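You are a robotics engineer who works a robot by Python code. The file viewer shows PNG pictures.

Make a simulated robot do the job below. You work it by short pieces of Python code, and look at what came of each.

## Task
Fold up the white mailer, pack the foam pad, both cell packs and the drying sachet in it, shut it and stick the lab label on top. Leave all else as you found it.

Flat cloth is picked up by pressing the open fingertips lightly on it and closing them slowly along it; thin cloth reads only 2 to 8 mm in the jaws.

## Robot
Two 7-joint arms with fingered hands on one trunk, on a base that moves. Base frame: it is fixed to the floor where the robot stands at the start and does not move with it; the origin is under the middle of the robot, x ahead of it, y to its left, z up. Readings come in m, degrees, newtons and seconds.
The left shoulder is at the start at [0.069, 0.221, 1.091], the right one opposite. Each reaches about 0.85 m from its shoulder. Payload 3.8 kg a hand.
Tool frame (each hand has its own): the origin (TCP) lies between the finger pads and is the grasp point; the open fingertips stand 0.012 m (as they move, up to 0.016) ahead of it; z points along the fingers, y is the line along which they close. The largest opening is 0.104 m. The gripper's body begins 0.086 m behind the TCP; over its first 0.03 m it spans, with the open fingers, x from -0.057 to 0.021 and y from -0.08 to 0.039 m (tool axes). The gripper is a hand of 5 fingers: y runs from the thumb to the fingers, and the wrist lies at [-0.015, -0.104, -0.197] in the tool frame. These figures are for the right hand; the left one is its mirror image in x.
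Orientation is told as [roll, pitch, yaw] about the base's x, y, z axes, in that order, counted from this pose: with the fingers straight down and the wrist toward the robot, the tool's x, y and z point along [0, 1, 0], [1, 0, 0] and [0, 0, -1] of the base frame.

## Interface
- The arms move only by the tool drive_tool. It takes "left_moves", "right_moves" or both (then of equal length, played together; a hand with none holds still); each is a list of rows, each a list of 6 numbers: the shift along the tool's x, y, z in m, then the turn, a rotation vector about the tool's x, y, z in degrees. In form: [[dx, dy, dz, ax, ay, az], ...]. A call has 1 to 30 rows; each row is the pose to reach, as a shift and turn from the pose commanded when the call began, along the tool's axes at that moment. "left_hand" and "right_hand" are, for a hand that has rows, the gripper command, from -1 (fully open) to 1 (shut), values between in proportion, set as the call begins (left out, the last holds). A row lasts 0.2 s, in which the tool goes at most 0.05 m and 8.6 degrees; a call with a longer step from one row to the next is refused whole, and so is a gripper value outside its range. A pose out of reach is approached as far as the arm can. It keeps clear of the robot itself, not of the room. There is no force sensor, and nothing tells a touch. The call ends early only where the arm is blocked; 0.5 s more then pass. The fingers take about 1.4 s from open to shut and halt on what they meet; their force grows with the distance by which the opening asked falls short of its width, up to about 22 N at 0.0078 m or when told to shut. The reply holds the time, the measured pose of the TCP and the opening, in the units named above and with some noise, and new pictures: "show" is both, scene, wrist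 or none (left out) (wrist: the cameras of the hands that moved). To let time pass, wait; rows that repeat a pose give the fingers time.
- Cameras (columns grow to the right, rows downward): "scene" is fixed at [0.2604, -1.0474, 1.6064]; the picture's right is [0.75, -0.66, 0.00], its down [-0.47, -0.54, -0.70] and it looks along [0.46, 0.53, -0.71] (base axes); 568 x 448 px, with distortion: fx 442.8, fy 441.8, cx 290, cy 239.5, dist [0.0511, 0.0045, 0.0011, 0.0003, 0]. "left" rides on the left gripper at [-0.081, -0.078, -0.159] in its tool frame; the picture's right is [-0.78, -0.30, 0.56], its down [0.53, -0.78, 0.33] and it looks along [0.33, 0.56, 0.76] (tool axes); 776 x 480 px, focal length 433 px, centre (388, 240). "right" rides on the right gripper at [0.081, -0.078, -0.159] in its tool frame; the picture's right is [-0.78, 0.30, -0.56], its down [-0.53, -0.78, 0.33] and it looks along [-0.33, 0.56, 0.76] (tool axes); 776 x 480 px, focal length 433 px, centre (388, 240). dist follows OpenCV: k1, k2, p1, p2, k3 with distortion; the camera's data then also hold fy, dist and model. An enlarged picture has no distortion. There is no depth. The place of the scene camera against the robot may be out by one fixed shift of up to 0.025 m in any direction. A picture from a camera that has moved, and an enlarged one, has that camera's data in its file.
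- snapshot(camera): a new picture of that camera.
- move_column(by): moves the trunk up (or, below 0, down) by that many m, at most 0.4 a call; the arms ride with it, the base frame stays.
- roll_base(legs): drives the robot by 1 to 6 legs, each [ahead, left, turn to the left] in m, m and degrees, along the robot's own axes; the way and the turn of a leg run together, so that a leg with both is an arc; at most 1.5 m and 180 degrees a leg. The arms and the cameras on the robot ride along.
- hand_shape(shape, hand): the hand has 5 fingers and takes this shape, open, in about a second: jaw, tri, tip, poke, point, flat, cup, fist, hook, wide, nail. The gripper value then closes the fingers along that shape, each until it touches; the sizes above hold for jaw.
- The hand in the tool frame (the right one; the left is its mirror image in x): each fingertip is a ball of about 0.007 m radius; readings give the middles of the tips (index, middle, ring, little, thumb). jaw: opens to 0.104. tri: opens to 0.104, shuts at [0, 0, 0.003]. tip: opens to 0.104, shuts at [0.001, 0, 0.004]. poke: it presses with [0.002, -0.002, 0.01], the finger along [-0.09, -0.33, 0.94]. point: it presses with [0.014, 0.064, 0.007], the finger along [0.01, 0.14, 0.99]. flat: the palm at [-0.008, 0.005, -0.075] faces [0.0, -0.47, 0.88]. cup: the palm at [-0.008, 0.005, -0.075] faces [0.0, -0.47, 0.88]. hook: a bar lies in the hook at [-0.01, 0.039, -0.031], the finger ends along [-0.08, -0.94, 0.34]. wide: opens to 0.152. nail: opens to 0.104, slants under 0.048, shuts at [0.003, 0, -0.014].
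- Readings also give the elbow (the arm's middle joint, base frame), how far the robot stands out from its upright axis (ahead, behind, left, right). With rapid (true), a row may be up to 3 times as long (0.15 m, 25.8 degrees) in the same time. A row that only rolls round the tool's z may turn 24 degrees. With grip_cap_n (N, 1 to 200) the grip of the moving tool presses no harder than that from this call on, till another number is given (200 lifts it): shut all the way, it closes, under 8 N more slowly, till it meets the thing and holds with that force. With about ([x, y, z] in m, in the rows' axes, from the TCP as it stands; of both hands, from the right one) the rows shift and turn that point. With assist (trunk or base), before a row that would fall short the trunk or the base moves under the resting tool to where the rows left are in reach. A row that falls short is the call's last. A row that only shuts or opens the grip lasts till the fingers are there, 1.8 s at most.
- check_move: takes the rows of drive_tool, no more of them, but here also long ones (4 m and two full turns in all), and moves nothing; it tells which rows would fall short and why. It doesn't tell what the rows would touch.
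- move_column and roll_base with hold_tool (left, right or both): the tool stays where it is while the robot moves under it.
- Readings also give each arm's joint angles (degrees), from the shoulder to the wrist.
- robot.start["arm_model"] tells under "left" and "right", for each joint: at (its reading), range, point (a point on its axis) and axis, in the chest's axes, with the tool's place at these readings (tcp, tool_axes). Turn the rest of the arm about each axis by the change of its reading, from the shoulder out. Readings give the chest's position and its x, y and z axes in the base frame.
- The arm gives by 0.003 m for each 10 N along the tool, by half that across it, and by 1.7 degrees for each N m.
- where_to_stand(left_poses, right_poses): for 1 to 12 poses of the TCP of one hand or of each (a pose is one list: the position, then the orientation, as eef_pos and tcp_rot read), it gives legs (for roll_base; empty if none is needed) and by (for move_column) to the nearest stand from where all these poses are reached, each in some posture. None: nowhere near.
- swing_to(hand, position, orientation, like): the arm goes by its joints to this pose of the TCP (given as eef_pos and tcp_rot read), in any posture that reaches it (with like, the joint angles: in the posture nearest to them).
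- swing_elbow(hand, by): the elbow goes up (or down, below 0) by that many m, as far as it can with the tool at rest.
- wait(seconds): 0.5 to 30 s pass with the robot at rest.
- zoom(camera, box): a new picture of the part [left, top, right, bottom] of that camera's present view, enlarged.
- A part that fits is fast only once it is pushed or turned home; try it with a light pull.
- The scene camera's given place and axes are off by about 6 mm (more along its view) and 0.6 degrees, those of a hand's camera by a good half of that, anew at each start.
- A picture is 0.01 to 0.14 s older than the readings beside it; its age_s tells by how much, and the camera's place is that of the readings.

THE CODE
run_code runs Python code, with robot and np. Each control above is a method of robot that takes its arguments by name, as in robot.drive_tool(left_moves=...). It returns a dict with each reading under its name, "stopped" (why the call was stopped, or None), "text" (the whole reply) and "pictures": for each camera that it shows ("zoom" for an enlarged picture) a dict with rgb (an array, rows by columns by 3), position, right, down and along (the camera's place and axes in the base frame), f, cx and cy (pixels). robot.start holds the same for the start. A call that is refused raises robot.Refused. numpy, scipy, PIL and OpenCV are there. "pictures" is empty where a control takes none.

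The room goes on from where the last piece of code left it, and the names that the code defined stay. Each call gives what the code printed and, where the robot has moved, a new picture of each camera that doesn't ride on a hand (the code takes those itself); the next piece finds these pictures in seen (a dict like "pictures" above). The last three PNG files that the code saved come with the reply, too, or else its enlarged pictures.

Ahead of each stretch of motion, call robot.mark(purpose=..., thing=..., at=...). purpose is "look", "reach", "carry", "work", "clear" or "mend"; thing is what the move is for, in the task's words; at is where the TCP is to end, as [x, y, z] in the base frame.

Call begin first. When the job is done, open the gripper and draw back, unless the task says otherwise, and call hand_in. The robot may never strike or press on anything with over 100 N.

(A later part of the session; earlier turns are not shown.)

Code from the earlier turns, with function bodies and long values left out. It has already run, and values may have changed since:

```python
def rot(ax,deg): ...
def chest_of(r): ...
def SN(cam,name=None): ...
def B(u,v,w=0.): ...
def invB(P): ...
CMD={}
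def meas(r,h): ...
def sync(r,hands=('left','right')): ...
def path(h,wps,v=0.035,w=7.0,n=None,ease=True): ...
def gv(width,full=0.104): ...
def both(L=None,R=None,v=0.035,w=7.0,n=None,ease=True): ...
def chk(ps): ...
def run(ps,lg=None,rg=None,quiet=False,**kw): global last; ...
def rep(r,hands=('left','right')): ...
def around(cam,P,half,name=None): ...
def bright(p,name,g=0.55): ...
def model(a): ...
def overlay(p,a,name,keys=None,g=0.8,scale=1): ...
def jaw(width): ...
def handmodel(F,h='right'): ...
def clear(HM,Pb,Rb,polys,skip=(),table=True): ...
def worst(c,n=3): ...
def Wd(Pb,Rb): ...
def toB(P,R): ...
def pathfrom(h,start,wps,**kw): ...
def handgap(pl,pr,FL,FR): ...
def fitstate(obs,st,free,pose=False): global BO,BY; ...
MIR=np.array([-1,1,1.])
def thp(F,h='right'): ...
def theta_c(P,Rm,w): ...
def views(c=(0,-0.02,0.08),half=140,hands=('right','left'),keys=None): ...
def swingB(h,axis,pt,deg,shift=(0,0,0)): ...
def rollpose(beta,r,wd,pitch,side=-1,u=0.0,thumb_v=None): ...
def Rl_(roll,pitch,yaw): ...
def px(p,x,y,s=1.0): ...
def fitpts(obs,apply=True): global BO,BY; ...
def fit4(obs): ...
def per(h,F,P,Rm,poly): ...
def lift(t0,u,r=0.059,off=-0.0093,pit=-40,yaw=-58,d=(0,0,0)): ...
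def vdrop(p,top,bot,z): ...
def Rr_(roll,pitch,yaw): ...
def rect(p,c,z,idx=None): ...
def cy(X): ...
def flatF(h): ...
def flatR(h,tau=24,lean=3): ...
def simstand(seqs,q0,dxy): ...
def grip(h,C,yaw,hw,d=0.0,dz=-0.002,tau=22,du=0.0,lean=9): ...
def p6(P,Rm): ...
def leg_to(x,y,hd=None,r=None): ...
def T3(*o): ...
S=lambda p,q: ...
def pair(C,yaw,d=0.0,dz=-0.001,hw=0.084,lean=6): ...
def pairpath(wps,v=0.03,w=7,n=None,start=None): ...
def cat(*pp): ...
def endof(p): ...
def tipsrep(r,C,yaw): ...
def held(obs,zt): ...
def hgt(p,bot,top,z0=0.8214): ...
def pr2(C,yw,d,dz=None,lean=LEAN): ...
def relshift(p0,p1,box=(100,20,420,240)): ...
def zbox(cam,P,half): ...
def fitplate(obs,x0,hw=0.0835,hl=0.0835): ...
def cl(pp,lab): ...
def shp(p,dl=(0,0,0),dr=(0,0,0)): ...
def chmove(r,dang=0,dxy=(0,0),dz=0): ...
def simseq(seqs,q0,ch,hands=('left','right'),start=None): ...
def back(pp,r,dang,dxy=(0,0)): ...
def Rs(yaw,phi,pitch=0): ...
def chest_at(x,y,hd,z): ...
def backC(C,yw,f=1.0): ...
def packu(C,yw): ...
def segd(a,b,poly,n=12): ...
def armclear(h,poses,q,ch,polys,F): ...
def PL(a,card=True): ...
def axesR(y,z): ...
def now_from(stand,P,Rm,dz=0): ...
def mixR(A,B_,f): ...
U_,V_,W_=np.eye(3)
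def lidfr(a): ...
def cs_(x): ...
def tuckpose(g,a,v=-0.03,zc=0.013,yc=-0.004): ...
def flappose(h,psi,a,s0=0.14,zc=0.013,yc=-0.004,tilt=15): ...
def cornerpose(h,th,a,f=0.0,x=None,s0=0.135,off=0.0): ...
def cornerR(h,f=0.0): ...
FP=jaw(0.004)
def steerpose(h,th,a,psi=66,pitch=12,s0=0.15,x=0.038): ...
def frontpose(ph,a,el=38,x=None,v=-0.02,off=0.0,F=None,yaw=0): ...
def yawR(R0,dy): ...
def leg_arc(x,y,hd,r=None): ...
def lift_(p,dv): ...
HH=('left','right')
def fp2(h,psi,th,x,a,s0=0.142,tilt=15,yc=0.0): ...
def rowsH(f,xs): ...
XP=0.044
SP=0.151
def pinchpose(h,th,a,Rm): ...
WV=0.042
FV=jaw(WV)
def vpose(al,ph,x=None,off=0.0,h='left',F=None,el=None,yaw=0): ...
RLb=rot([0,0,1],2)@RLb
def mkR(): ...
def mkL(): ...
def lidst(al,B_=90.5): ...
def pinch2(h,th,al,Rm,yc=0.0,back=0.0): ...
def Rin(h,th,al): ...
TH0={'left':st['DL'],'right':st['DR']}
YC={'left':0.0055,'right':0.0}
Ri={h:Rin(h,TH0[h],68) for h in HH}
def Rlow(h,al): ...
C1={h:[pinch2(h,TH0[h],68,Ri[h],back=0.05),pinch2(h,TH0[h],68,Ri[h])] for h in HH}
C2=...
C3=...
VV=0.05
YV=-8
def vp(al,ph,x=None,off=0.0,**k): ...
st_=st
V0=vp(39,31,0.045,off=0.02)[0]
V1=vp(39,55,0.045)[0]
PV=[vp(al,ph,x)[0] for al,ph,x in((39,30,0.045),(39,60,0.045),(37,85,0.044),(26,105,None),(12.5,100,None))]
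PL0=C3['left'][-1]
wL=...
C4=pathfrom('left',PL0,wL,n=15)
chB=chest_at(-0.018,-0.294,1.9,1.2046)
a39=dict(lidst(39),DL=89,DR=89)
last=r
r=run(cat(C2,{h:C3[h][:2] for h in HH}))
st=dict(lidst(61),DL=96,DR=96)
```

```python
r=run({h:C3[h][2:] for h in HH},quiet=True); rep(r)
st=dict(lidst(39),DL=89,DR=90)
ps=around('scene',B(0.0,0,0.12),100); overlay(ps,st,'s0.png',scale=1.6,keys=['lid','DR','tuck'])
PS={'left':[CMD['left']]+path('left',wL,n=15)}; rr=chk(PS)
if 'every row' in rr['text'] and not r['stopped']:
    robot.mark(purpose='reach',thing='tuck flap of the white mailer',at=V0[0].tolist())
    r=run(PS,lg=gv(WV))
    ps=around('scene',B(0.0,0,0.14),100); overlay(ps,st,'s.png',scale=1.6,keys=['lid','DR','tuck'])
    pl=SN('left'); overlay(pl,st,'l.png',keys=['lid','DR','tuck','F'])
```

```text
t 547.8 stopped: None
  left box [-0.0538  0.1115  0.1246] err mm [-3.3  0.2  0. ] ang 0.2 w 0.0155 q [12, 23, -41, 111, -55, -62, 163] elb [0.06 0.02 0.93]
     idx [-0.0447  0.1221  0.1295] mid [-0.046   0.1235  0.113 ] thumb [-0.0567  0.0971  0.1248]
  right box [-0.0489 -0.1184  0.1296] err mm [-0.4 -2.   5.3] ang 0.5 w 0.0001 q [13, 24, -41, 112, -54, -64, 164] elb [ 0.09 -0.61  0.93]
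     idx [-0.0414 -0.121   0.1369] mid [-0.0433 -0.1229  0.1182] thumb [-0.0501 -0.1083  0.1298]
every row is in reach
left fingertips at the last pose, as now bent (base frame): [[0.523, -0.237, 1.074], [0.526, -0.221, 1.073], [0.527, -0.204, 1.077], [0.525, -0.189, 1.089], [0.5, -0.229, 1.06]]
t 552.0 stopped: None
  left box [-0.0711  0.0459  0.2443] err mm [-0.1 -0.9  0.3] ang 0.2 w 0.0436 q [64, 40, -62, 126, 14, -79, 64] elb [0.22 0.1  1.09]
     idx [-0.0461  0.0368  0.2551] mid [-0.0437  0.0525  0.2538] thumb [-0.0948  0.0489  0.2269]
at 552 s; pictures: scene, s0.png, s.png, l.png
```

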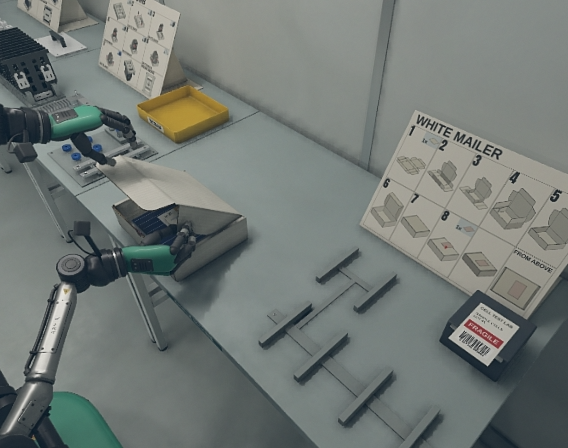

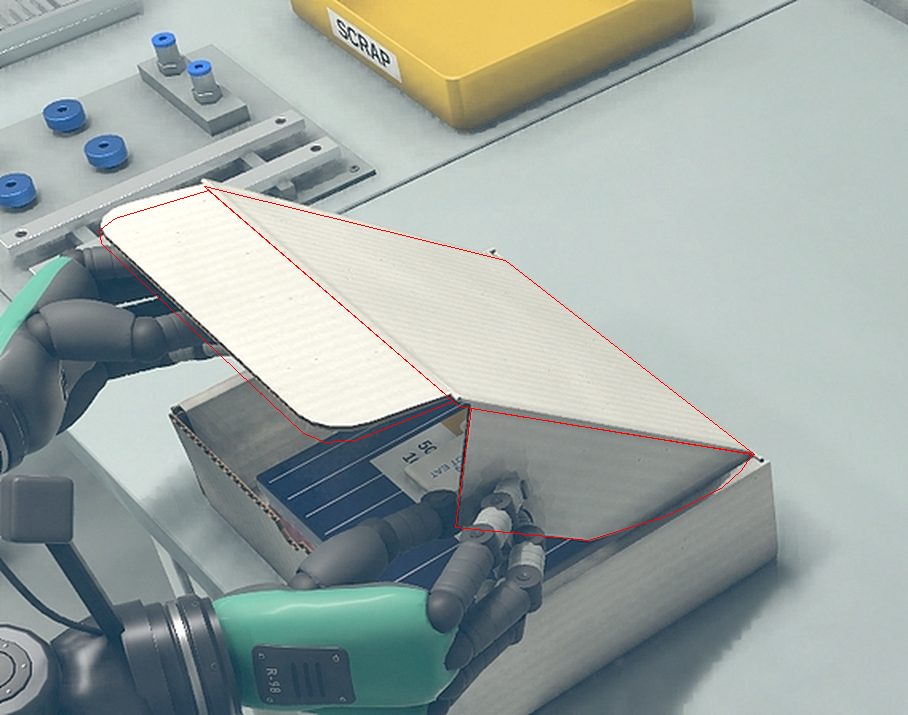

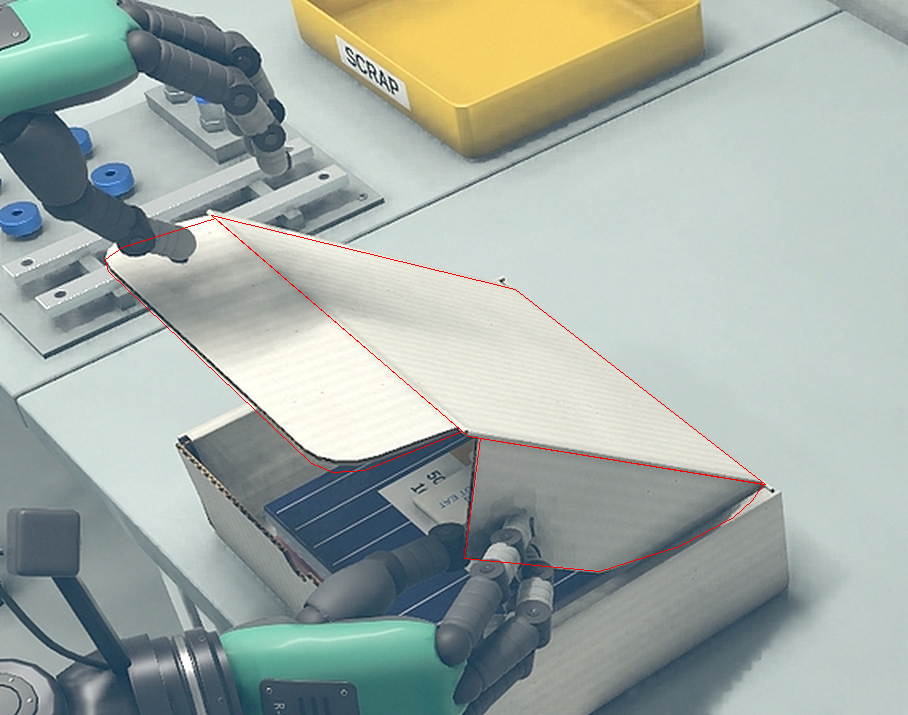

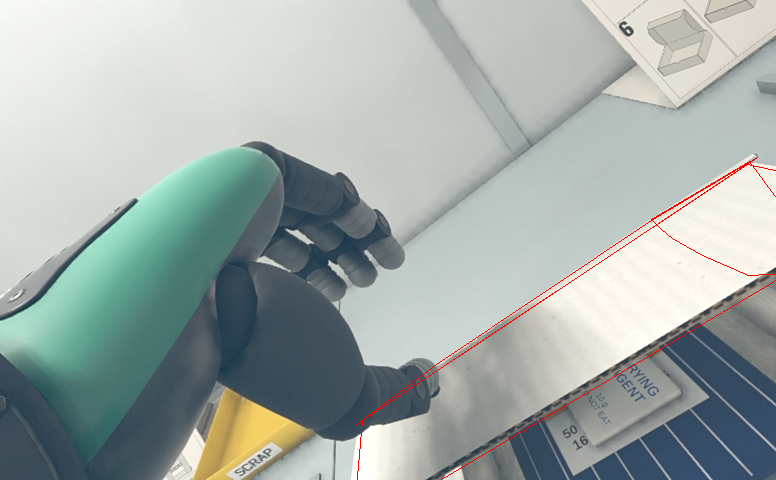

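```python
Mr=toB(*meas(last,'right'))
for ph in(60,70,75,80,85,90):
    print(ph,worst(clear(handmodel(FP),*Mr,{'tuck':model(dict(st,tuck=ph))['tuck']},table=False),1))
def vp(al,ph,x=None,off=0.0,el=30,F=None): return vpose(al,ph,x,off,yaw=YV,el=el,F=F)
for al,ph,x,el in((39.5,30,0.043,24),(39.5,50,0.043,19),(39.5,72,0.043,16),(38,85,None,16),(33,98,None,20),(26,103,None,25),(20,105,None,28),(16,104,None,30),(12.5,100,None,30)):
    p,x,xc=vp(al,ph,x,el=el); a=dict(lidst(al),tuck=ph); H,d,n=lidfr(a); Pb,Rb_=toB(*p); mt=Pb+Rb_@(np.array(FV['mid'][-1])*MIR)
    print(al,ph,round(x,3),round(xc,3),'mid s,n',round((mt-H)@d,3),round((mt-H)@n,4),worst(clear(handmodel(FV,'left'),Pb,Rb_,PL(a,False)),3),np.round(model(a)['tuck'][3],3),handgap([toB(*p)],[Mr],FV,FP)[0])
```

```text
60 [('tuck', 'th', 22)]
70 [('tuck', 'th', 15)]
75 [('tuck', 'th', 11)]
80 [('tuck', 'th', 8)]
85 [('tuck', 'th', 5)]
90 [('tuck', 'th', 3)]
39.5 30 0.043 0.098 mid s,n 0.214 0.0372 [('tuck', 'th_tip', 0), ('lid', 'idx_tip', 31), ('DL', 'ring_tip', 56)] [-0.115 -0.093  0.204] (83, 'cam', 'cam')
39.5 50 0.043 0.058 mid s,n 0.202 0.0212 [('tuck', 'th_tip', 0), ('lid', 'idx_tip', 12), ('DL', 'lit_tip', 42)] [-0.115 -0.093  0.182] (78, 'cam', 'cam')
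39.5 72 0.043 0.042 mid s,n 0.187 0.0085 [('lid', 'idx_tip', -1), ('tuck', 'th_tip', 0), ('DL', 'lit_tip', 29)] [-0.106 -0.093  0.16 ] (70, 'cam', 'cam')
38 85 0.037 0.037 mid s,n 0.176 0.0097 [('tuck', 'th_tip', 0), ('lid', 'idx_tip', 0), ('DL', 'lit_tip', 30)] [-0.099 -0.093  0.143] (65, 'cam', 'cam')
33 98 0.034 0.034 mid s,n 0.167 0.0095 [('tuck', 'th_tip', 0), ('lid', 'idx_tip', 0), ('DL', 'lit_tip', 29)] [-0.093 -0.093  0.118] (46, 'cam', 'cam')
26 103 0.033 0.033 mid s,n 0.163 0.0093 [('lid', 'idx_tip', 0), ('tuck', 'th_tip', 0), ('DL', 'lit_tip', 29)] [-0.092 -0.093  0.093] (33, 'cam', 'cam')
20 105 0.031 0.031 mid s,n 0.16 0.009 [('tuck', 'th_tip', 0), ('lid', 'idx_tip', 0), ('DL', 'lit_tip', 29)] [-0.092 -0.093  0.072] (32, 'cam', 'cam')
16 104 0.03 0.03 mid s,n 0.159 0.0089 [('lid', 'idx_tip', 0), ('tuck', 'th_tip', 0), ('F', 'th_tip', 17)] [-0.093 -0.093  0.059] (37, 'cam', 'cam')
12.5 100 0.028 0.028 mid s,n 0.16 0.0087 [('tuck', 'th_tip', 0), ('lid', 'idx_tip', 0), ('F', 'th_tip', 7)] [-0.096 -0.093  0.047] (32, 'cam', 'wrist_tip')
at 552 s; pictures: none, as the robot has not moved
```

```python
robot.mark(purpose='work',thing='tuck flap of the white mailer',at=vp(39.5,70,0.043,el=16)[0][0].tolist())
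PS={'left':path('left',[vp(39.5,30,0.043,el=24)[0],vp(39.5,50,0.043,el=19)[0],vp(39.5,71,0.043,el=16)[0]],n=7)}
r=run(PS)
ps=around('scene',B(0.0,0,0.14),100); st['tuck']=70; overlay(ps,st,'s0.png',scale=1.6,keys=['lid','DR','tuck'])
pl=SN('left'); overlay(pl,st,'l.png',keys=['lid','DR','tuck','F'])
```

```text
t 553.9 stopped: None
  left box [-0.0696  0.0462  0.1926] err mm [-2.  -0.   3.2] ang 0.2 w 0.0417 q [65, 37, -62, 117, 26, -81, 59] elb [0.23 0.09 1.09]
     idx [-0.0428  0.0368  0.1966] mid [-0.0406  0.0526  0.1953] thumb [-0.0943  0.049   0.1825]
at 554 s; pictures: scene, s0.png, l.png
```

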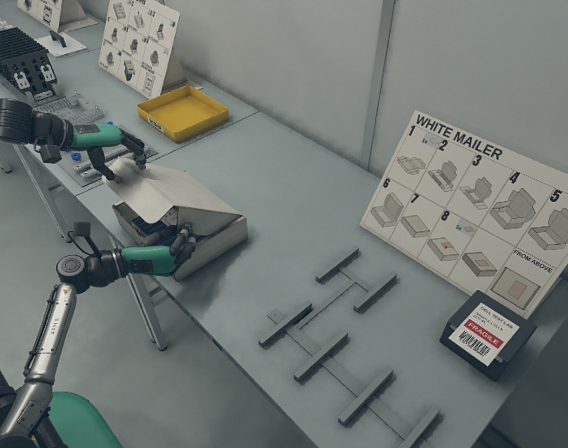

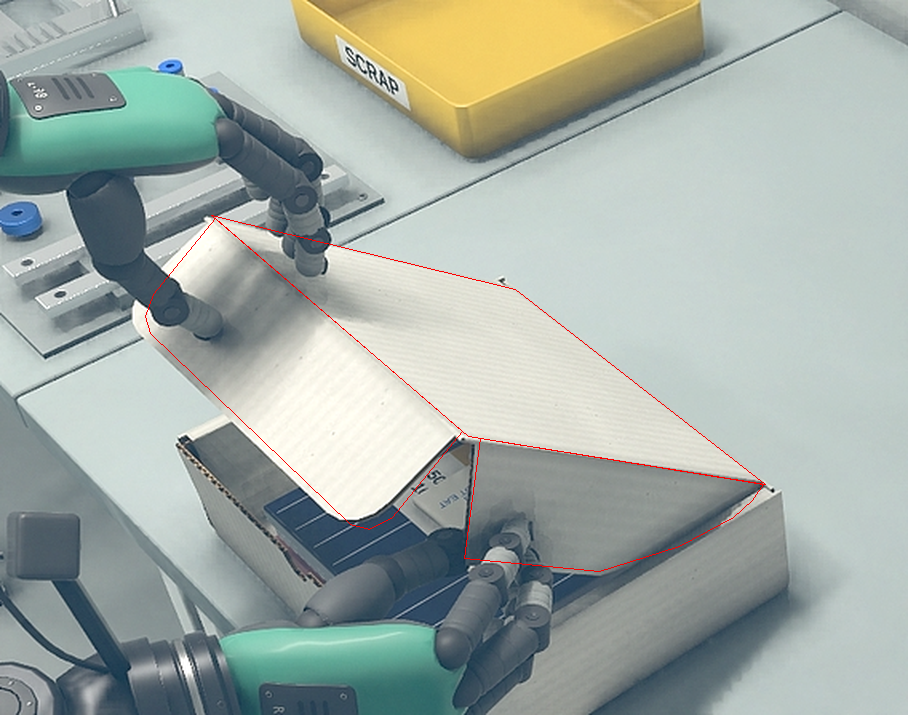

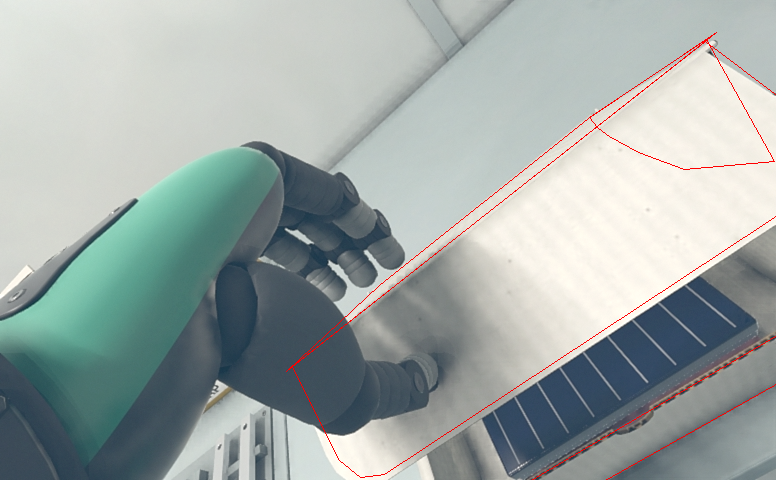

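```python
PK=(np.array([0.555,-0.62,0.965]),RLb)
robot.mark(purpose='clear',thing='dust flaps of the white mailer',at=PK[0].tolist())
r=run({'right':[lift_(CMD['right'],[0,0,0.002])]*4},rg=gv(0.034),grip_cap_n=200,quiet=True); print(r['right_width'])
ps=around('scene',B(0.0,0,0.14),100); overlay(ps,st,'s0.png',scale=1.6,keys=['lid','DR','tuck'])
PR0=CMD['right']
wR=[lift_(PR0,[-0.034,-0.006,0.0]),lift_((PR0[0],mixR(PR0[1],RLb,0.08)),[-0.05,-0.06,0.003]),(B(-0.08,-0.25,0.14),mixR(PR0[1],RLb,0.55)),PK]
PS={'right':path('right',wR,n=16)}
o,q=armclear('right',PS['right'],np.array(last['right_joint angles']),chest_of(last),PL(st,False),jaw(0.034)); print([x_[0] for x_ in o],np.round(q))
print(handgap([toB(*CMD['left'])]*16,[toB(*p) for p in PS['right']],FV,FV)); rr=chk(PS)
```

```text
0.0303
[('DR', 'th_tip', 11), ('DR', 'th_tip', 15), ('DR', 'th_tip', 34), ('DR', 'th_tip', 48), ('DR', 'th_tip', 57), ('DR', 'th_tip', 68), ('DR', 'th_tip', 81), ('DR', 'th_tip', 94), ('DR', 'th_tip', 107), ('table', 'wrist_tip', 112), ('table', 'wrist_tip', 114), ('table', 'th_tip', 115), ('table', 'th_tip', 115), ('table', 'th_tip', 114), ('table', 'th_tip', 114), ('table', 'th_tip', 114)] [ -9.  40.   4. 113. -32. -13.  71.]
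((78, 'cam', 'cam'), 0)
every row is in reach
right fingertips at the last pose, as now bent (base frame): [[0.571, -0.614, 0.985], [0.572, -0.631, 0.985], [0.569, -0.647, 0.987], [0.56, -0.663, 0.994], [0.542, -0.621, 0.944]]
at 555 s; pictures: scene, s0.png
```

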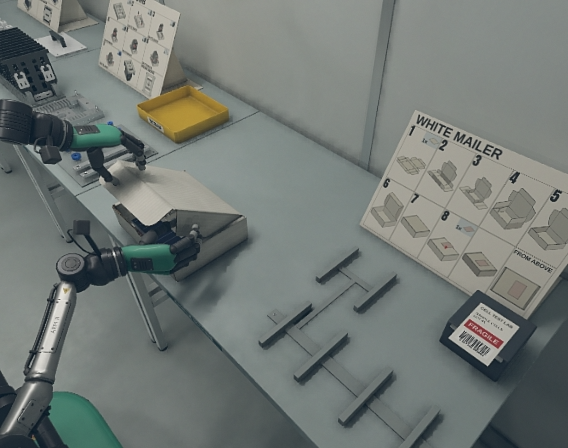

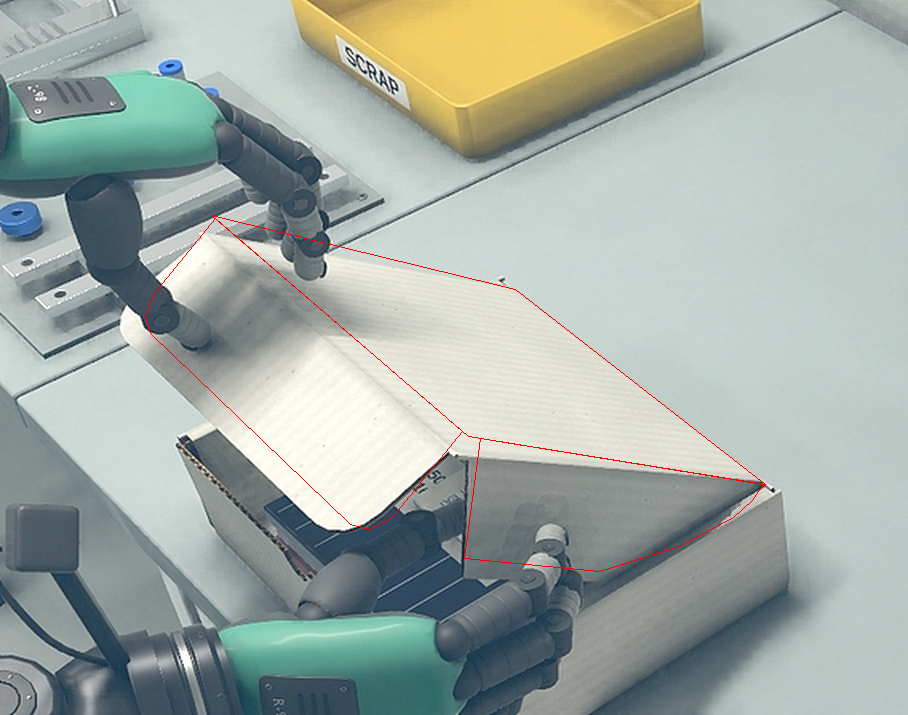

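```python
r=run(PS); rep(r,['left']); print(r['left_fingertips'])
ps=around('scene',B(-0.02,0,0.12),90); st=dict(lidst(36),tuck=56); overlay(ps,st,'s.png',scale=1.6,keys=['lid','DR','tuck','F'])
pl=SN('left'); overlay(pl,st,'l.png',keys=['lid','DR','tuck','F'])
```

```text
t 558.9 stopped: None
  right box [-0.0392 -0.3445  0.144 ] err mm [ 0.3 -0.   3.4] ang 0.3 w 0.0325 q [6, 76, -30, 114, -57, -39, 126] elb [ 0.07 -0.79  1.12]
     idx [-0.0228 -0.3378  0.1615] mid [-0.0222 -0.3556  0.161 ] thumb [-0.051  -0.3442  0.1215]
t 558.9 stopped: None
  left box [-0.0708  0.0473  0.192 ] err mm [-3.1  1.   2.6] ang 0.3 w 0.0431 q [65, 37, -62, 118, 26, -81, 59] elb [0.23 0.09 1.08]
     idx [-0.044   0.0378  0.1959] mid [-0.0418  0.0536  0.1946] thumb [-0.0973  0.0515  0.1811]
[[-0.0056, 0.0279, 0.0038], [0.0103, 0.0275, 0.005], [0.0275, 0.0275, -0.0001], [0.0432, 0.0303, -0.012], [0.0005, -0.0288, 0.0032]]
at 559 s; pictures: scene, s.png, l.png
```

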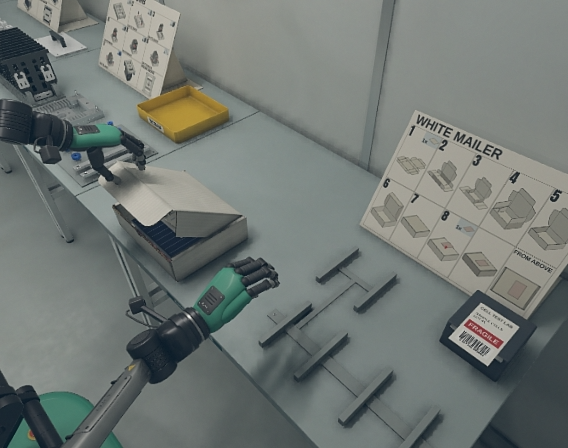

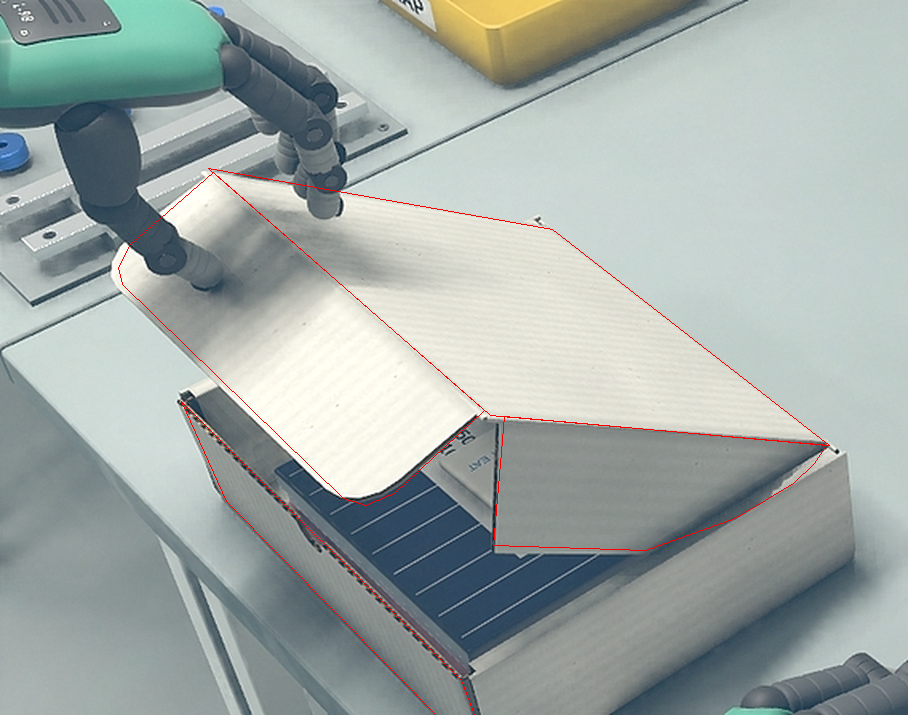

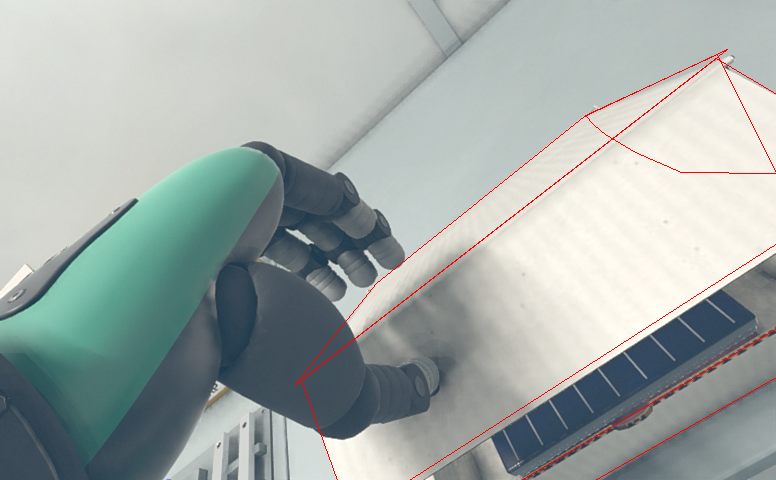

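```python
def cor(p): return lift_(p,[0.002,0,-0.002])
wl=[cor(vp(35.5,62,0.036,el=17)[0]),cor(vp(35.5,75,0.037,el=19)[0]),cor(vp(35,88,0.037,el=21)[0]),cor(vp(33,98,0.036,el=23)[0])]
r=run({'left':path('left',wl,n=6)})
ps=around('scene',B(-0.02,0,0.11),90); st=dict(lidst(33),tuck=96); overlay(ps,st,'s.png',scale=1.6,keys=['lid','DR','tuck','F'])
pl=SN('left'); overlay(pl,st,'l.png',keys=['lid','DR','tuck','F'])
```

```text
t 560.6 stopped: None
  left box [-0.0643  0.046   0.1609] err mm [-1.7 -0.5  2.7] ang 0.3 w 0.0419 q [59, 39, -66, 119, 12, -73, 65] elb [0.21 0.1  1.07]
     idx [-0.0382  0.0365  0.1683] mid [-0.0358  0.0523  0.167 ] thumb [-0.0892  0.0501  0.1467]
at 561 s; pictures: scene, s.png, l.png
```

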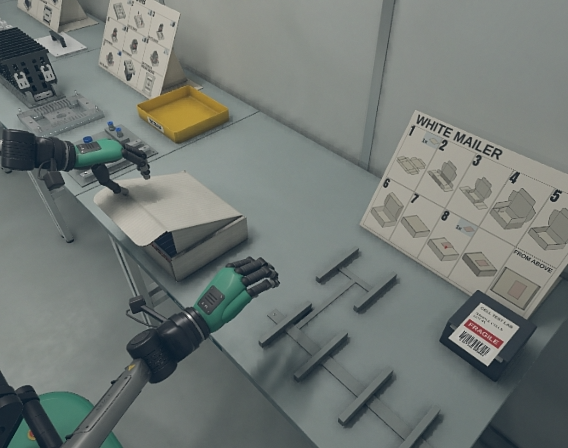

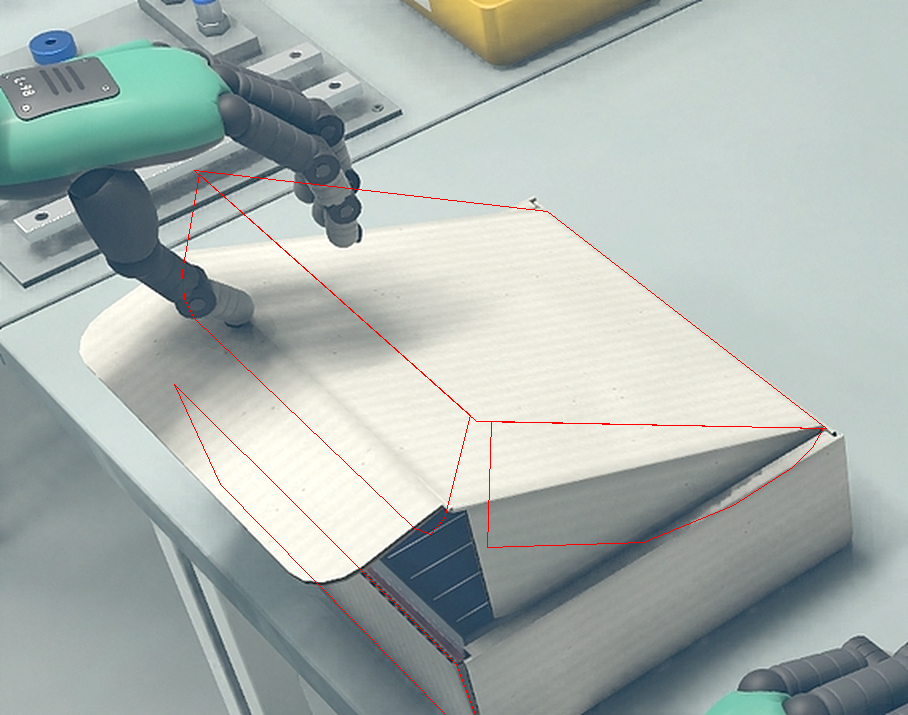

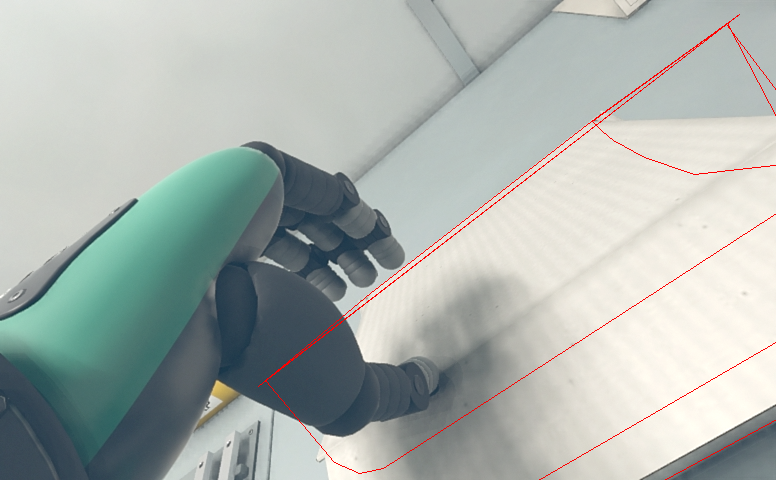

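```python
WW=0.09; FW=jaw(WW)
P1=vp(31,40,0.059,el=-3,F=FW)[0]
a=dict(lidst(31),tuck=40); print(np.round(invB(P1[0]),4),per('left',FW,*toB(*P1),model(a)['lid']),per('left',FW,*toB(*P1),model(a)['tuck']))
PS={'left':path('left',[cor(P1)],n=6)}
seq=[vp(al,ph,x,el=el,F=FW) for al,ph,x,el in((31,55,0.060,-1),(31,70,0.060,3),(30,85,0.057,7),(28,100,0.053,11))]
for (p,x,xc),(al,ph) in zip(seq,((31,55),(31,70),(30,85),(28,100))):
    a=dict(lidst(al),tuck=ph); print(al,ph,round(xc,3),worst(clear(handmodel(FW,'left'),*toB(*p),PL(a,False)),3),per('left',FW,*toB(*p),model(a)['tuck']))
rr=chk({'left':PS['left']+[s_[0] for s_ in seq]})
if 'every row' in rr['text']:
    robot.mark(purpose='mend',thing='tuck flap of the white mailer',at=P1[0].tolist())
    r=run(PS,lg=gv(WW))
    ps=around('scene',B(-0.02,0,0.12),90); st=dict(lidst(31),tuck=40); overlay(ps,st,'s.png',scale=1.6,keys=['lid','DR','tuck','F'])
    pl=SN('left'); overlay(pl,st,'l.png',keys=['lid','DR','tuck','F'])
```

```text
[-0.0777  0.0427  0.1688] {'idx': 8, 'mid': 8, 'ring': 13, 'lit': 29, 'th': 50, 'palm': 70} {'idx': 31, 'mid': 37, 'ring': 40, 'lit': 43, 'th': 0, 'palm': 70}
31 55 0.057 [('lid', 'idx_tip', -2), ('tuck', 'th_tip', 0), ('DL', 'lit_tip', 37)] {'idx': 28, 'mid': 42, 'ring': 41, 'lit': 40, 'th': 0, 'palm': 56}
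31 70 0.054 [('lid', 'idx_tip', -5), ('tuck', 'th_tip', 0), ('DL', 'lit_tip', 35)] {'idx': 29, 'mid': 47, 'ring': 44, 'lit': 40, 'th': 0, 'palm': 46}
30 85 0.053 [('lid', 'idx_tip', -4), ('tuck', 'th_tip', 0), ('DL', 'lit_tip', 35)] {'idx': 35, 'mid': 51, 'ring': 48, 'lit': 43, 'th': 0, 'palm': 42}
28 100 0.055 [('tuck', 'th_tip', 0), ('lid', 'idx_tip', 2), ('F', 'th_tip', 37)] {'idx': 45, 'mid': 58, 'ring': 55, 'lit': 49, 'th': 0, 'palm': 42}
every row is in reach
left fingertips at the last pose, as now bent (base frame): [[0.56, -0.243, 0.952], [0.562, -0.226, 0.952], [0.563, -0.209, 0.956], [0.565, -0.194, 0.968], [0.505, -0.23, 0.942]]
t 562.1 stopped: None
  left box [-0.0776  0.0421  0.1669] err mm [-1.9 -0.7  0.1] ang 0.3 w 0.0898 q [68, 30, -61, 105, 42, -89, 52] elb [0.25 0.06 1.1 ]
     idx [-0.0273  0.0279  0.1602] mid [-0.0249  0.0458  0.1603] thumb [-0.1304  0.0502  0.1665]
at 562 s; pictures: scene, s.png, l.png
```

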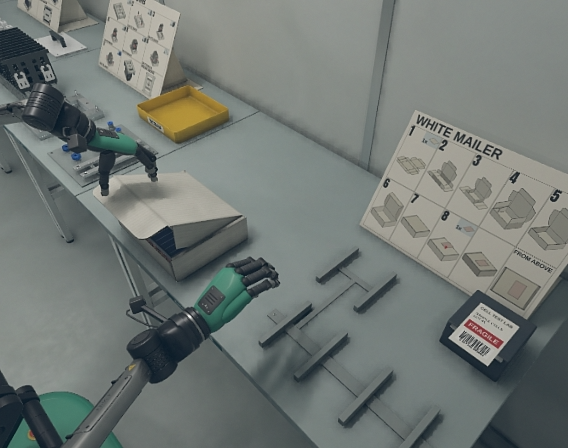

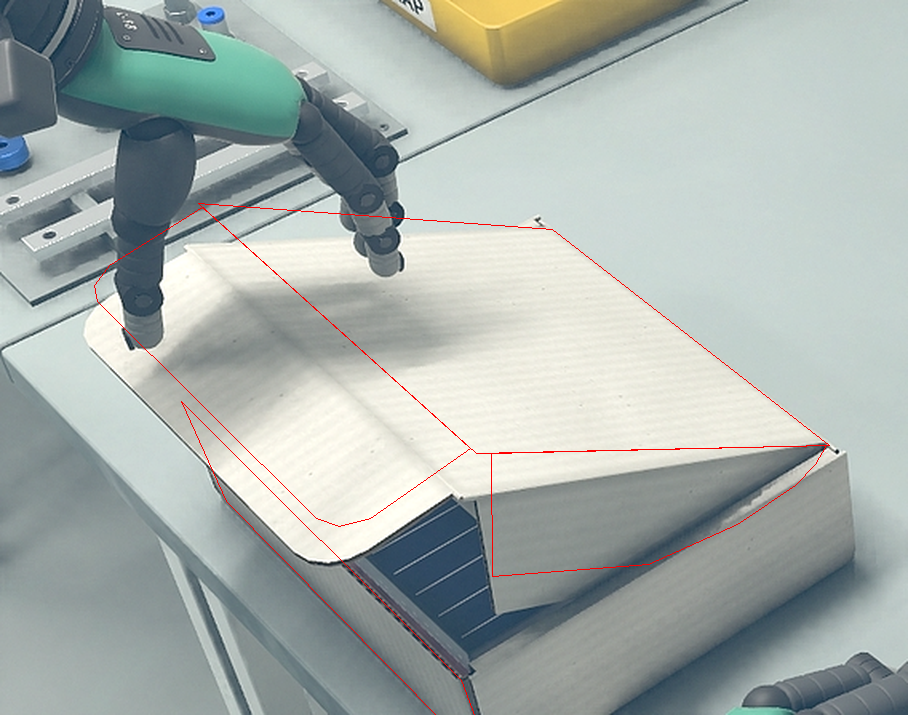

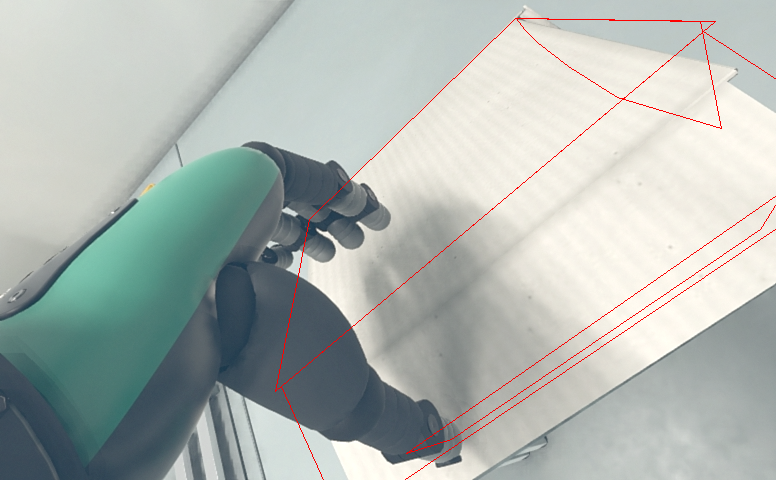

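```python
obs=[(ps,px(ps,459,499,1.6),'lid',1),(ps,px(ps,187,247,1.6),'lid',2),(pl,(737,71),'lid',1),(ps,px(ps,497,612,1.6),'DR',5),(ps,px(ps,303,557,1.6),'tuck',3),(ps,px(ps,88,344,1.6),'tuck',4),(ps,px(ps,847,453,1.6),'SR',2),(ps,px(ps,472,680,1.6),'SR',1)]
st=fitstate(obs,dict(lidst(23),tuck=31),['lid','tuck'],pose=True); AL=180-st['B']-st['lid']; print(AL)
overlay(ps,st,'s.png',scale=1.6,keys=['lid','DR','tuck','F','SR'])
FW=jaw(WW); TP=np.array(last['left_fingertips'][4]); TI=np.array(last['left_fingertips'][0]); TM=np.array(last['left_fingertips'][1]); print(TP,TI,TM)
def tpose(T,el,yaw=-4):
    ce,se=cs_(el); Rm=rot([0,0,1],yaw)@axesR([ce,0,se],[se,0,-ce]); return Wd(np.array([T[0],VV,T[1]])-Rm@TP,Rm)
def edgeT(al,ph,dl):
    H,d,n=lidfr(lidst(al)); c,s=cs_(ph); X=H+0.199*d+0.063*(d*c-n*s); c2,s2=cs_(dl); return X[[0,2]]+0.009*np.array([-c2,s2])
def fgap(p,al):
    H,d,n=lidfr(lidst(al)); Pb,Rb_=toB(*p); return min((Pb+Rb_@t-H)@n for t in(TI,TM))-0.0085
ARC=[(31,80,5),(36,45,9),(46,24,13),(60,18,18),(74,16,22),(88,16,24),(102,18,24)]
for ph,dl,el in ARC:
    p=tpose(edgeT(AL,ph,dl),el); print(ph,np.round(edgeT(AL,ph,dl),4),round(fgap(p,AL),4),worst(clear(handmodel(FW,'left'),*toB(*p),PL(dict(st,tuck=ph),False)),3))
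```

```text
pose change [-0.0241  0.2675  0.1358]
{'F': 87, 'B': 90.5, 'BR': 90, 'FR': 90, 'SR': 90, 'IR': 180, 'BL': 90, 'FL': 90, 'SL': 90, 'IL': 180, 'tuck': 31.4, 'lid': 64.8, 'DL': 89, 'DR': 90} res [ 2.3  0.5  0.8  0.3 -0.2 -0.4 -0.6 -0.3  0.2  1.8 -0.6 -0.6 -1.1  0.2 -0.5 -0.9]
24.700000000000003
[ 0.0006 -0.0533  0.003 ] [-0.0069  0.0521  0.0042] [0.0112 0.0519 0.0041]
31 [-0.1441  0.1521] 0.0173 [('tuck', 'th_tip', 1), ('lid', 'mid_tip', 18), ('DL', 'ring_tip', 46)]
36 [-0.148   0.1442] 0.0147 [('tuck', 'th_tip', 0), ('lid', 'mid_tip', 15), ('DL', 'lit_tip', 43)]
46 [-0.1468  0.1309] 0.0093 [('tuck', 'th_tip', -1), ('lid', 'mid_tip', 10), ('DL', 'lit_tip', 38)]
60 [-0.1399  0.1165] 0.0062 [('tuck', 'th_tip', -1), ('lid', 'mid_tip', 7), ('DL', 'lit_tip', 34)]
74 [-0.1296  0.1049] 0.0051 [('tuck', 'th_tip', -1), ('lid', 'mid_tip', 6), ('DL', 'lit_tip', 32)]
88 [-0.1168  0.0964] 0.0053 [('tuck', 'th_tip', 0), ('lid', 'mid_tip', 6), ('F', 'th_tip', 23)]
102 [-0.1023  0.0915] 0.0069 [('tuck', 'th_tip', -1), ('lid', 'mid_tip', 7), ('F', 'th_tip', 17)]
at 562 s; pictures: s.png
```

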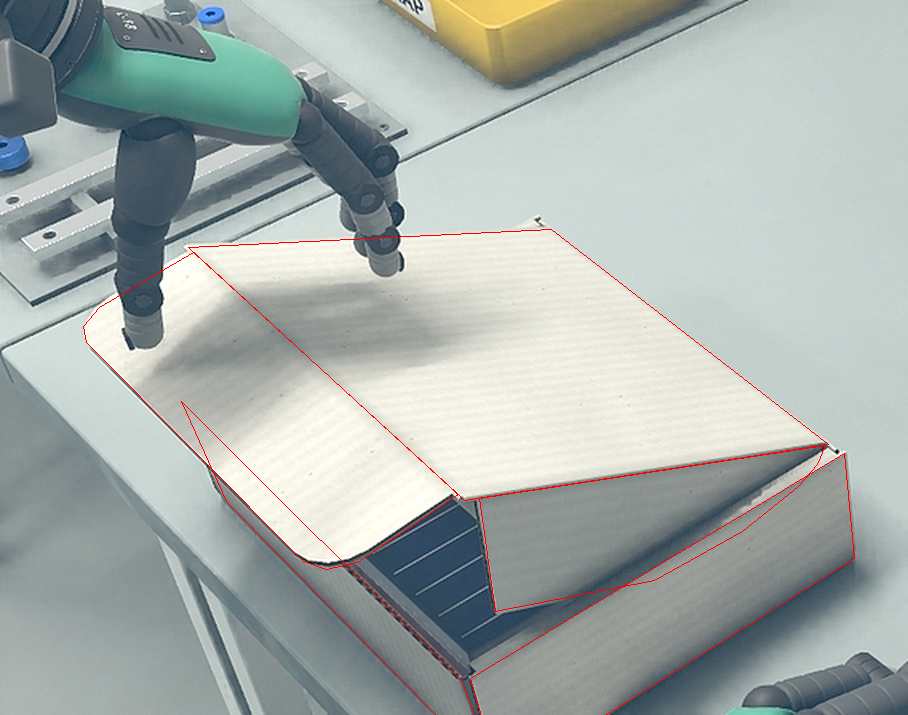

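```python
wl=[lift_(tpose(edgeT(AL,ph,dl),el),[0.002,0,-0.0015]) for ph,dl,el in ARC]
PS={'left':path('left',wl[:5],n=9)}; rr=chk({'left':PS['left']+wl[5:]})
if 'every row' in rr['text']:
    robot.mark(purpose='work',thing='tuck flap of the white mailer',at=wl[-1][0].tolist())
    r=run(PS)
    ps=around('scene',B(-0.03,0,0.10),85); st['tuck']=74; overlay(ps,st,'s.png',scale=1.6,keys=['lid','DR','tuck','F'])
    pl=SN('left'); overlay(pl,st,'l.png',keys=['lid','DR','tuck','F'])
```

```text
every row is in reach
left fingertips at the last pose, as now bent (base frame): [[0.578, -0.238, 0.958], [0.579, -0.221, 0.958], [0.578, -0.204, 0.961], [0.571, -0.189, 0.975], [0.482, -0.228, 0.916]]
t 564.4 stopped: None
  left box [-0.0832  0.0463  0.1295] err mm [-3.7  0.3  3.4] ang 0.4 w 0.0885 q [57, 38, -70, 120, 7, -78, 71] elb [0.21 0.09 1.06]
     idx [-0.0338  0.0359  0.1448] mid [-0.0327  0.054   0.1448] thumb [-0.1355  0.0496  0.1066]
at 565 s; pictures: scene, s.png, l.png
```

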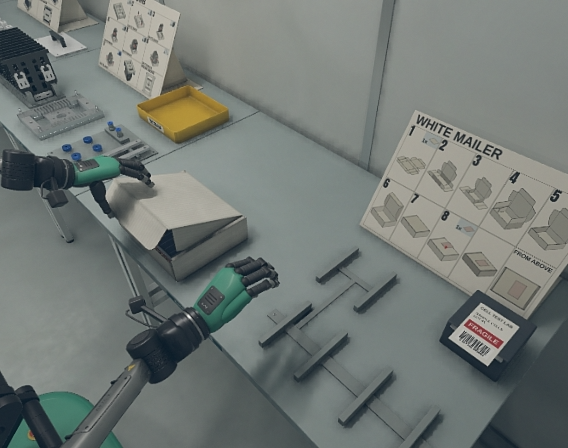

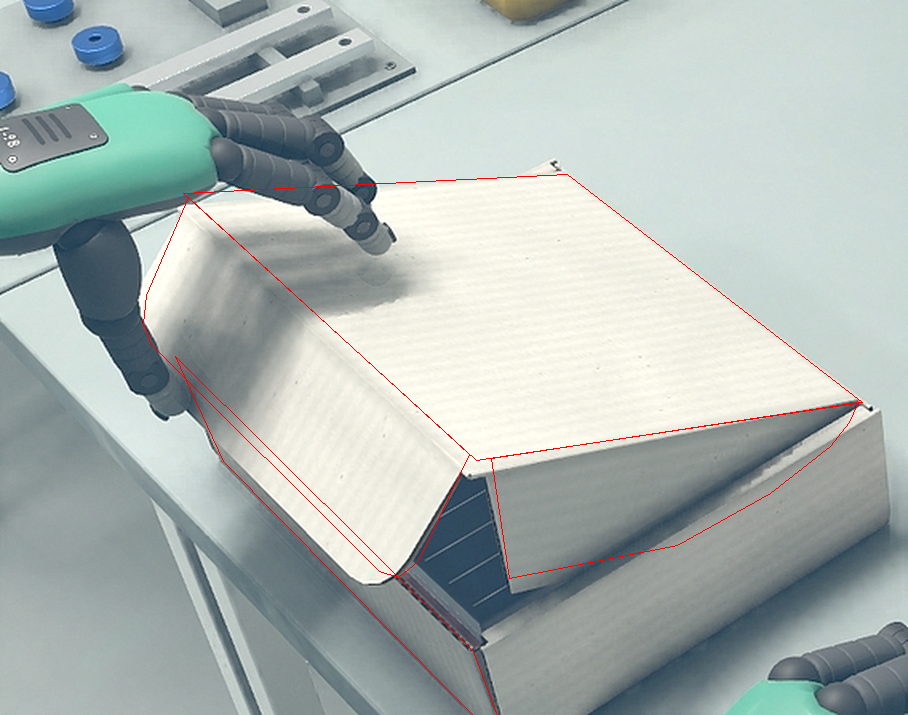

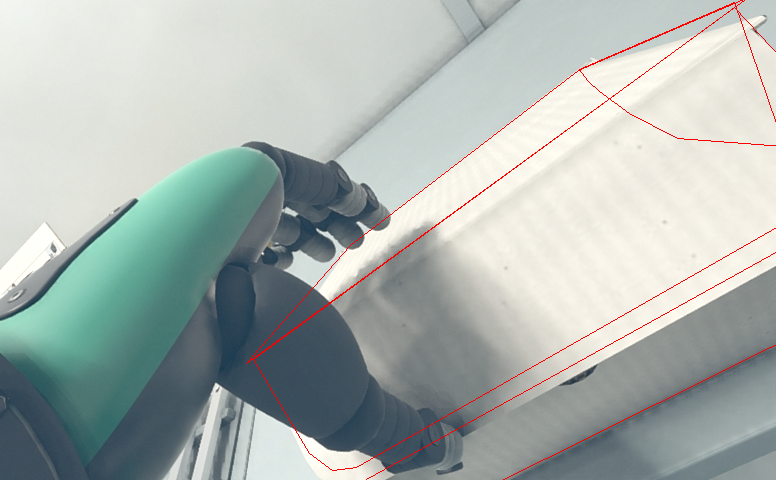

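```python
obs=[(ps,px(ps,466,476,1.6),'lid',1),(pl,(765,16),'lid',1),(ps,px(ps,512,593,1.6),'DR',5),(ps,px(ps,358,578,1.6),'tuck',3)]
st=fitstate(obs,st,['lid','tuck']); AL=180-st['B']-st['lid']; print(AL,np.round(model(st)['tuck'][3],4))
def tp2(T,el): return lift_(tpose(T,el),[0.004,0,-0.003])
wl=[tp2((-0.134,0.098),23),tp2((-0.126,0.090),24),tp2((-0.115,0.0865),24),tp2((-0.103,0.0865),24)]
r=run({'left':path('left',wl,n=7)})
ps=around('scene',B(-0.03,0,0.10),85); st['tuck']=100; overlay(ps,st,'s.png',scale=1.6,keys=['lid','DR','tuck','F'])
pl=SN('left'); overlay(pl,st,'l.png',keys=['lid','DR','tuck','F'])
```

```text
{'F': 87, 'B': 90.5, 'BR': 90, 'FR': 90, 'SR': 90, 'IR': 180, 'BL': 90, 'FL': 90, 'SL': 90, 'IL': 180, 'tuck': 63.0, 'lid': 66.9, 'DL': 89, 'DR': 90} res [ 2.8  0.3 -1.9  0.2 -0.4 -1.1 -0.2  2.1]
22.599999999999994 [-0.1308 -0.093   0.1026]
t 566.4 stopped: None
  left box [-0.0554  0.0456  0.1078] err mm [-3.7 -0.5 -0.1] ang 0.5 w 0.0898 q [57, 37, -72, 114, 4, -71, 73] elb [0.21 0.08 1.05]
     idx [-0.0067  0.035   0.1251] mid [-0.0056  0.053   0.1251] thumb [-0.1019  0.0494  0.0843]
at 566 s; pictures: scene, s.png, l.png
```

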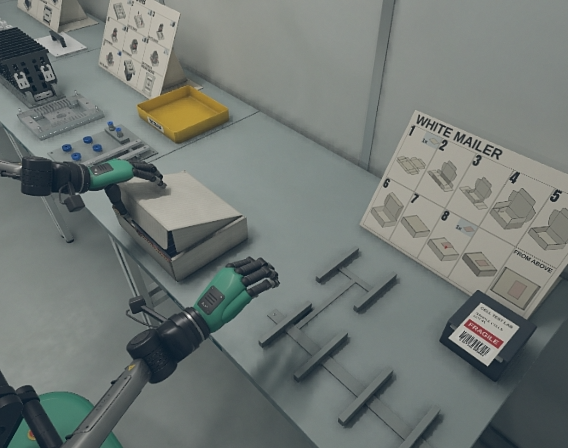

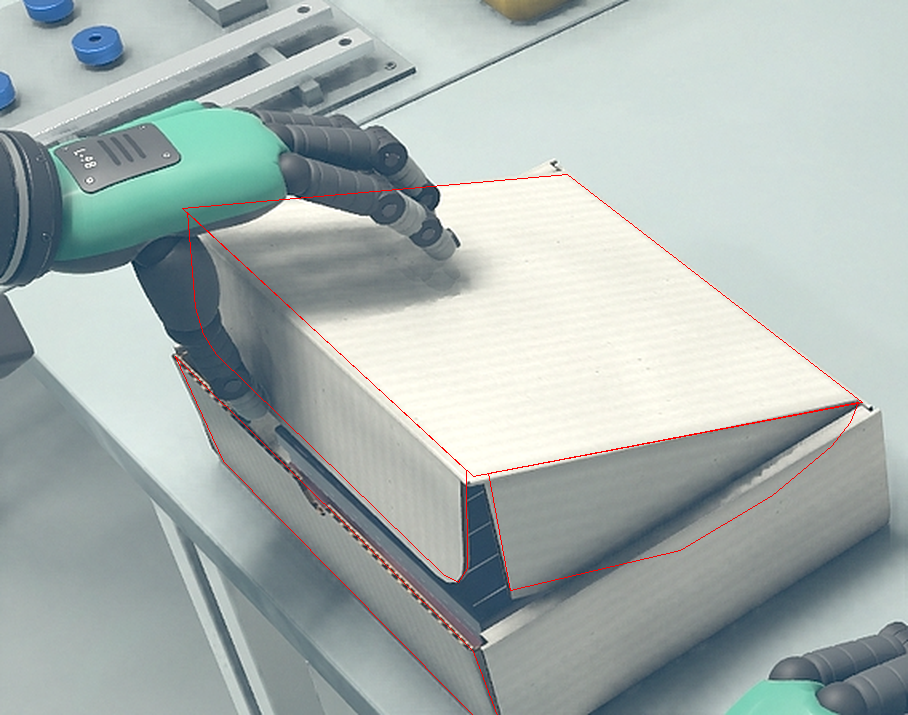

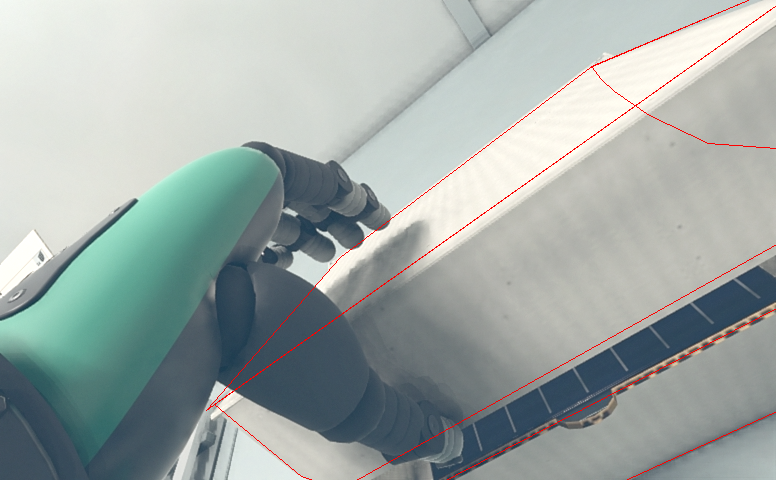

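```python
def fpose(F,el,yaw=-4):
    ce,se=cs_(el); Rm=rot([0,0,1],yaw)@axesR([ce,0,se],[se,0,-ce]); return Wd(np.array([F[0],0.044,F[1]])-Rm@((TI+TM)/2),Rm)
def tp3(T,el): return lift_(tpose(T,el),[0.0035,0,-0.001])
wl=[tp3((-0.1025,0.084),19),tp3((-0.1035,0.083),13),tp3((-0.106,0.083),8.5)]
wl2=[fpose((-0.026,0.092),6),fpose((-0.045,0.083),6),fpose((-0.05,0.0745),6)]
p1=path('left',wl,n=5); p2=pathfrom('left',p1[-1],wl2,n=7); PS={'left':p1+p2}
for p in PS['left']:
    Pb,Rb_=toB(*p); F=Pb+Rb_@TM; T=Pb+Rb_@TP; print(np.round(F,3),np.round(T,3),round(np.degrees(np.arctan2(F[2]-0.0087-0.067,0.1009-F[0])),1),worst(clear(handmodel(FW,'left'),Pb,Rb_,{'F':model(st)['F']}),1))
rr=chk(PS)
if 'every row' in rr['text']:
    robot.mark(purpose='work',thing='lid of the white mailer',at=wl2[-1][0].tolist())
    r=run(PS); st=dict(lidst(0),tuck=90)
    ps=around('scene',B(0,0,0.06),85); overlay(ps,st,'s.png',scale=1.6,keys=['lid','F']); bright(ps,'s2.png',0.8)
    pl=SN('left'); overlay(pl,st,'l.png',keys=['lid','F'])
```

```text
[-0.     0.054  0.12 ] [-0.099  0.05   0.083] 23.9 [('F', 'th_tip', 9)]
[0.002 0.054 0.114] [-0.099  0.05   0.083] 21.3 [('F', 'th_tip', 9)]
[0.003 0.053 0.107] [-0.1    0.05   0.082] 17.9 [('F', 'th_tip', 8)]
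[0.003 0.053 0.101] [-0.101  0.05   0.082] 14.6 [('F', 'th_tip', 8)]
[0.002 0.053 0.096] [-0.102  0.05   0.082] 11.9 [('F', 'th_tip', 7)]
[-0.005  0.053  0.095] [-0.109  0.05   0.082] 10.6 [('F', 'th_tip', 7)]
[-0.013  0.053  0.094] [-0.118  0.05   0.082] 9.2 [('F', 'th_tip', 11)]
[-0.022  0.053  0.093] [-0.127  0.05   0.082] 7.8 [('F', 'th_tip', 17)]
[-0.031  0.053  0.089] [-0.136  0.05   0.079] 5.9 [('F', 'th_tip', 24)]
[-0.04   0.053  0.085] [-0.145  0.05   0.075] 3.9 [('F', 'th_tip', 31)]
[-0.046  0.053  0.08 ] [-0.151  0.05   0.071] 1.8 [('F', 'th_tip', 36)]
[-0.049  0.053  0.075] [-0.155  0.05   0.065] -0.4 [('F', 'th_tip', 39)]
every row is in reach
left fingertips at the last pose, as now bent (base frame): [[0.532, -0.24, 0.9], [0.533, -0.223, 0.9], [0.533, -0.206, 0.904], [0.531, -0.191, 0.92], [0.428, -0.23, 0.89]]
t 569.3 stopped: None
  left box [-0.1026  0.0452  0.0761] err mm [-0.4 -0.3  2.9] ang 0.3 w 0.0876 q [58, 36, -71, 114, 21, -80, 67] elb [0.21 0.08 1.05]
     idx [-0.0522  0.0359  0.0781] mid [-0.0531  0.0532  0.0771] thumb [-0.1541  0.0489  0.0678]
at 569 s; pictures: scene, s.png, s2.png, l.png
```

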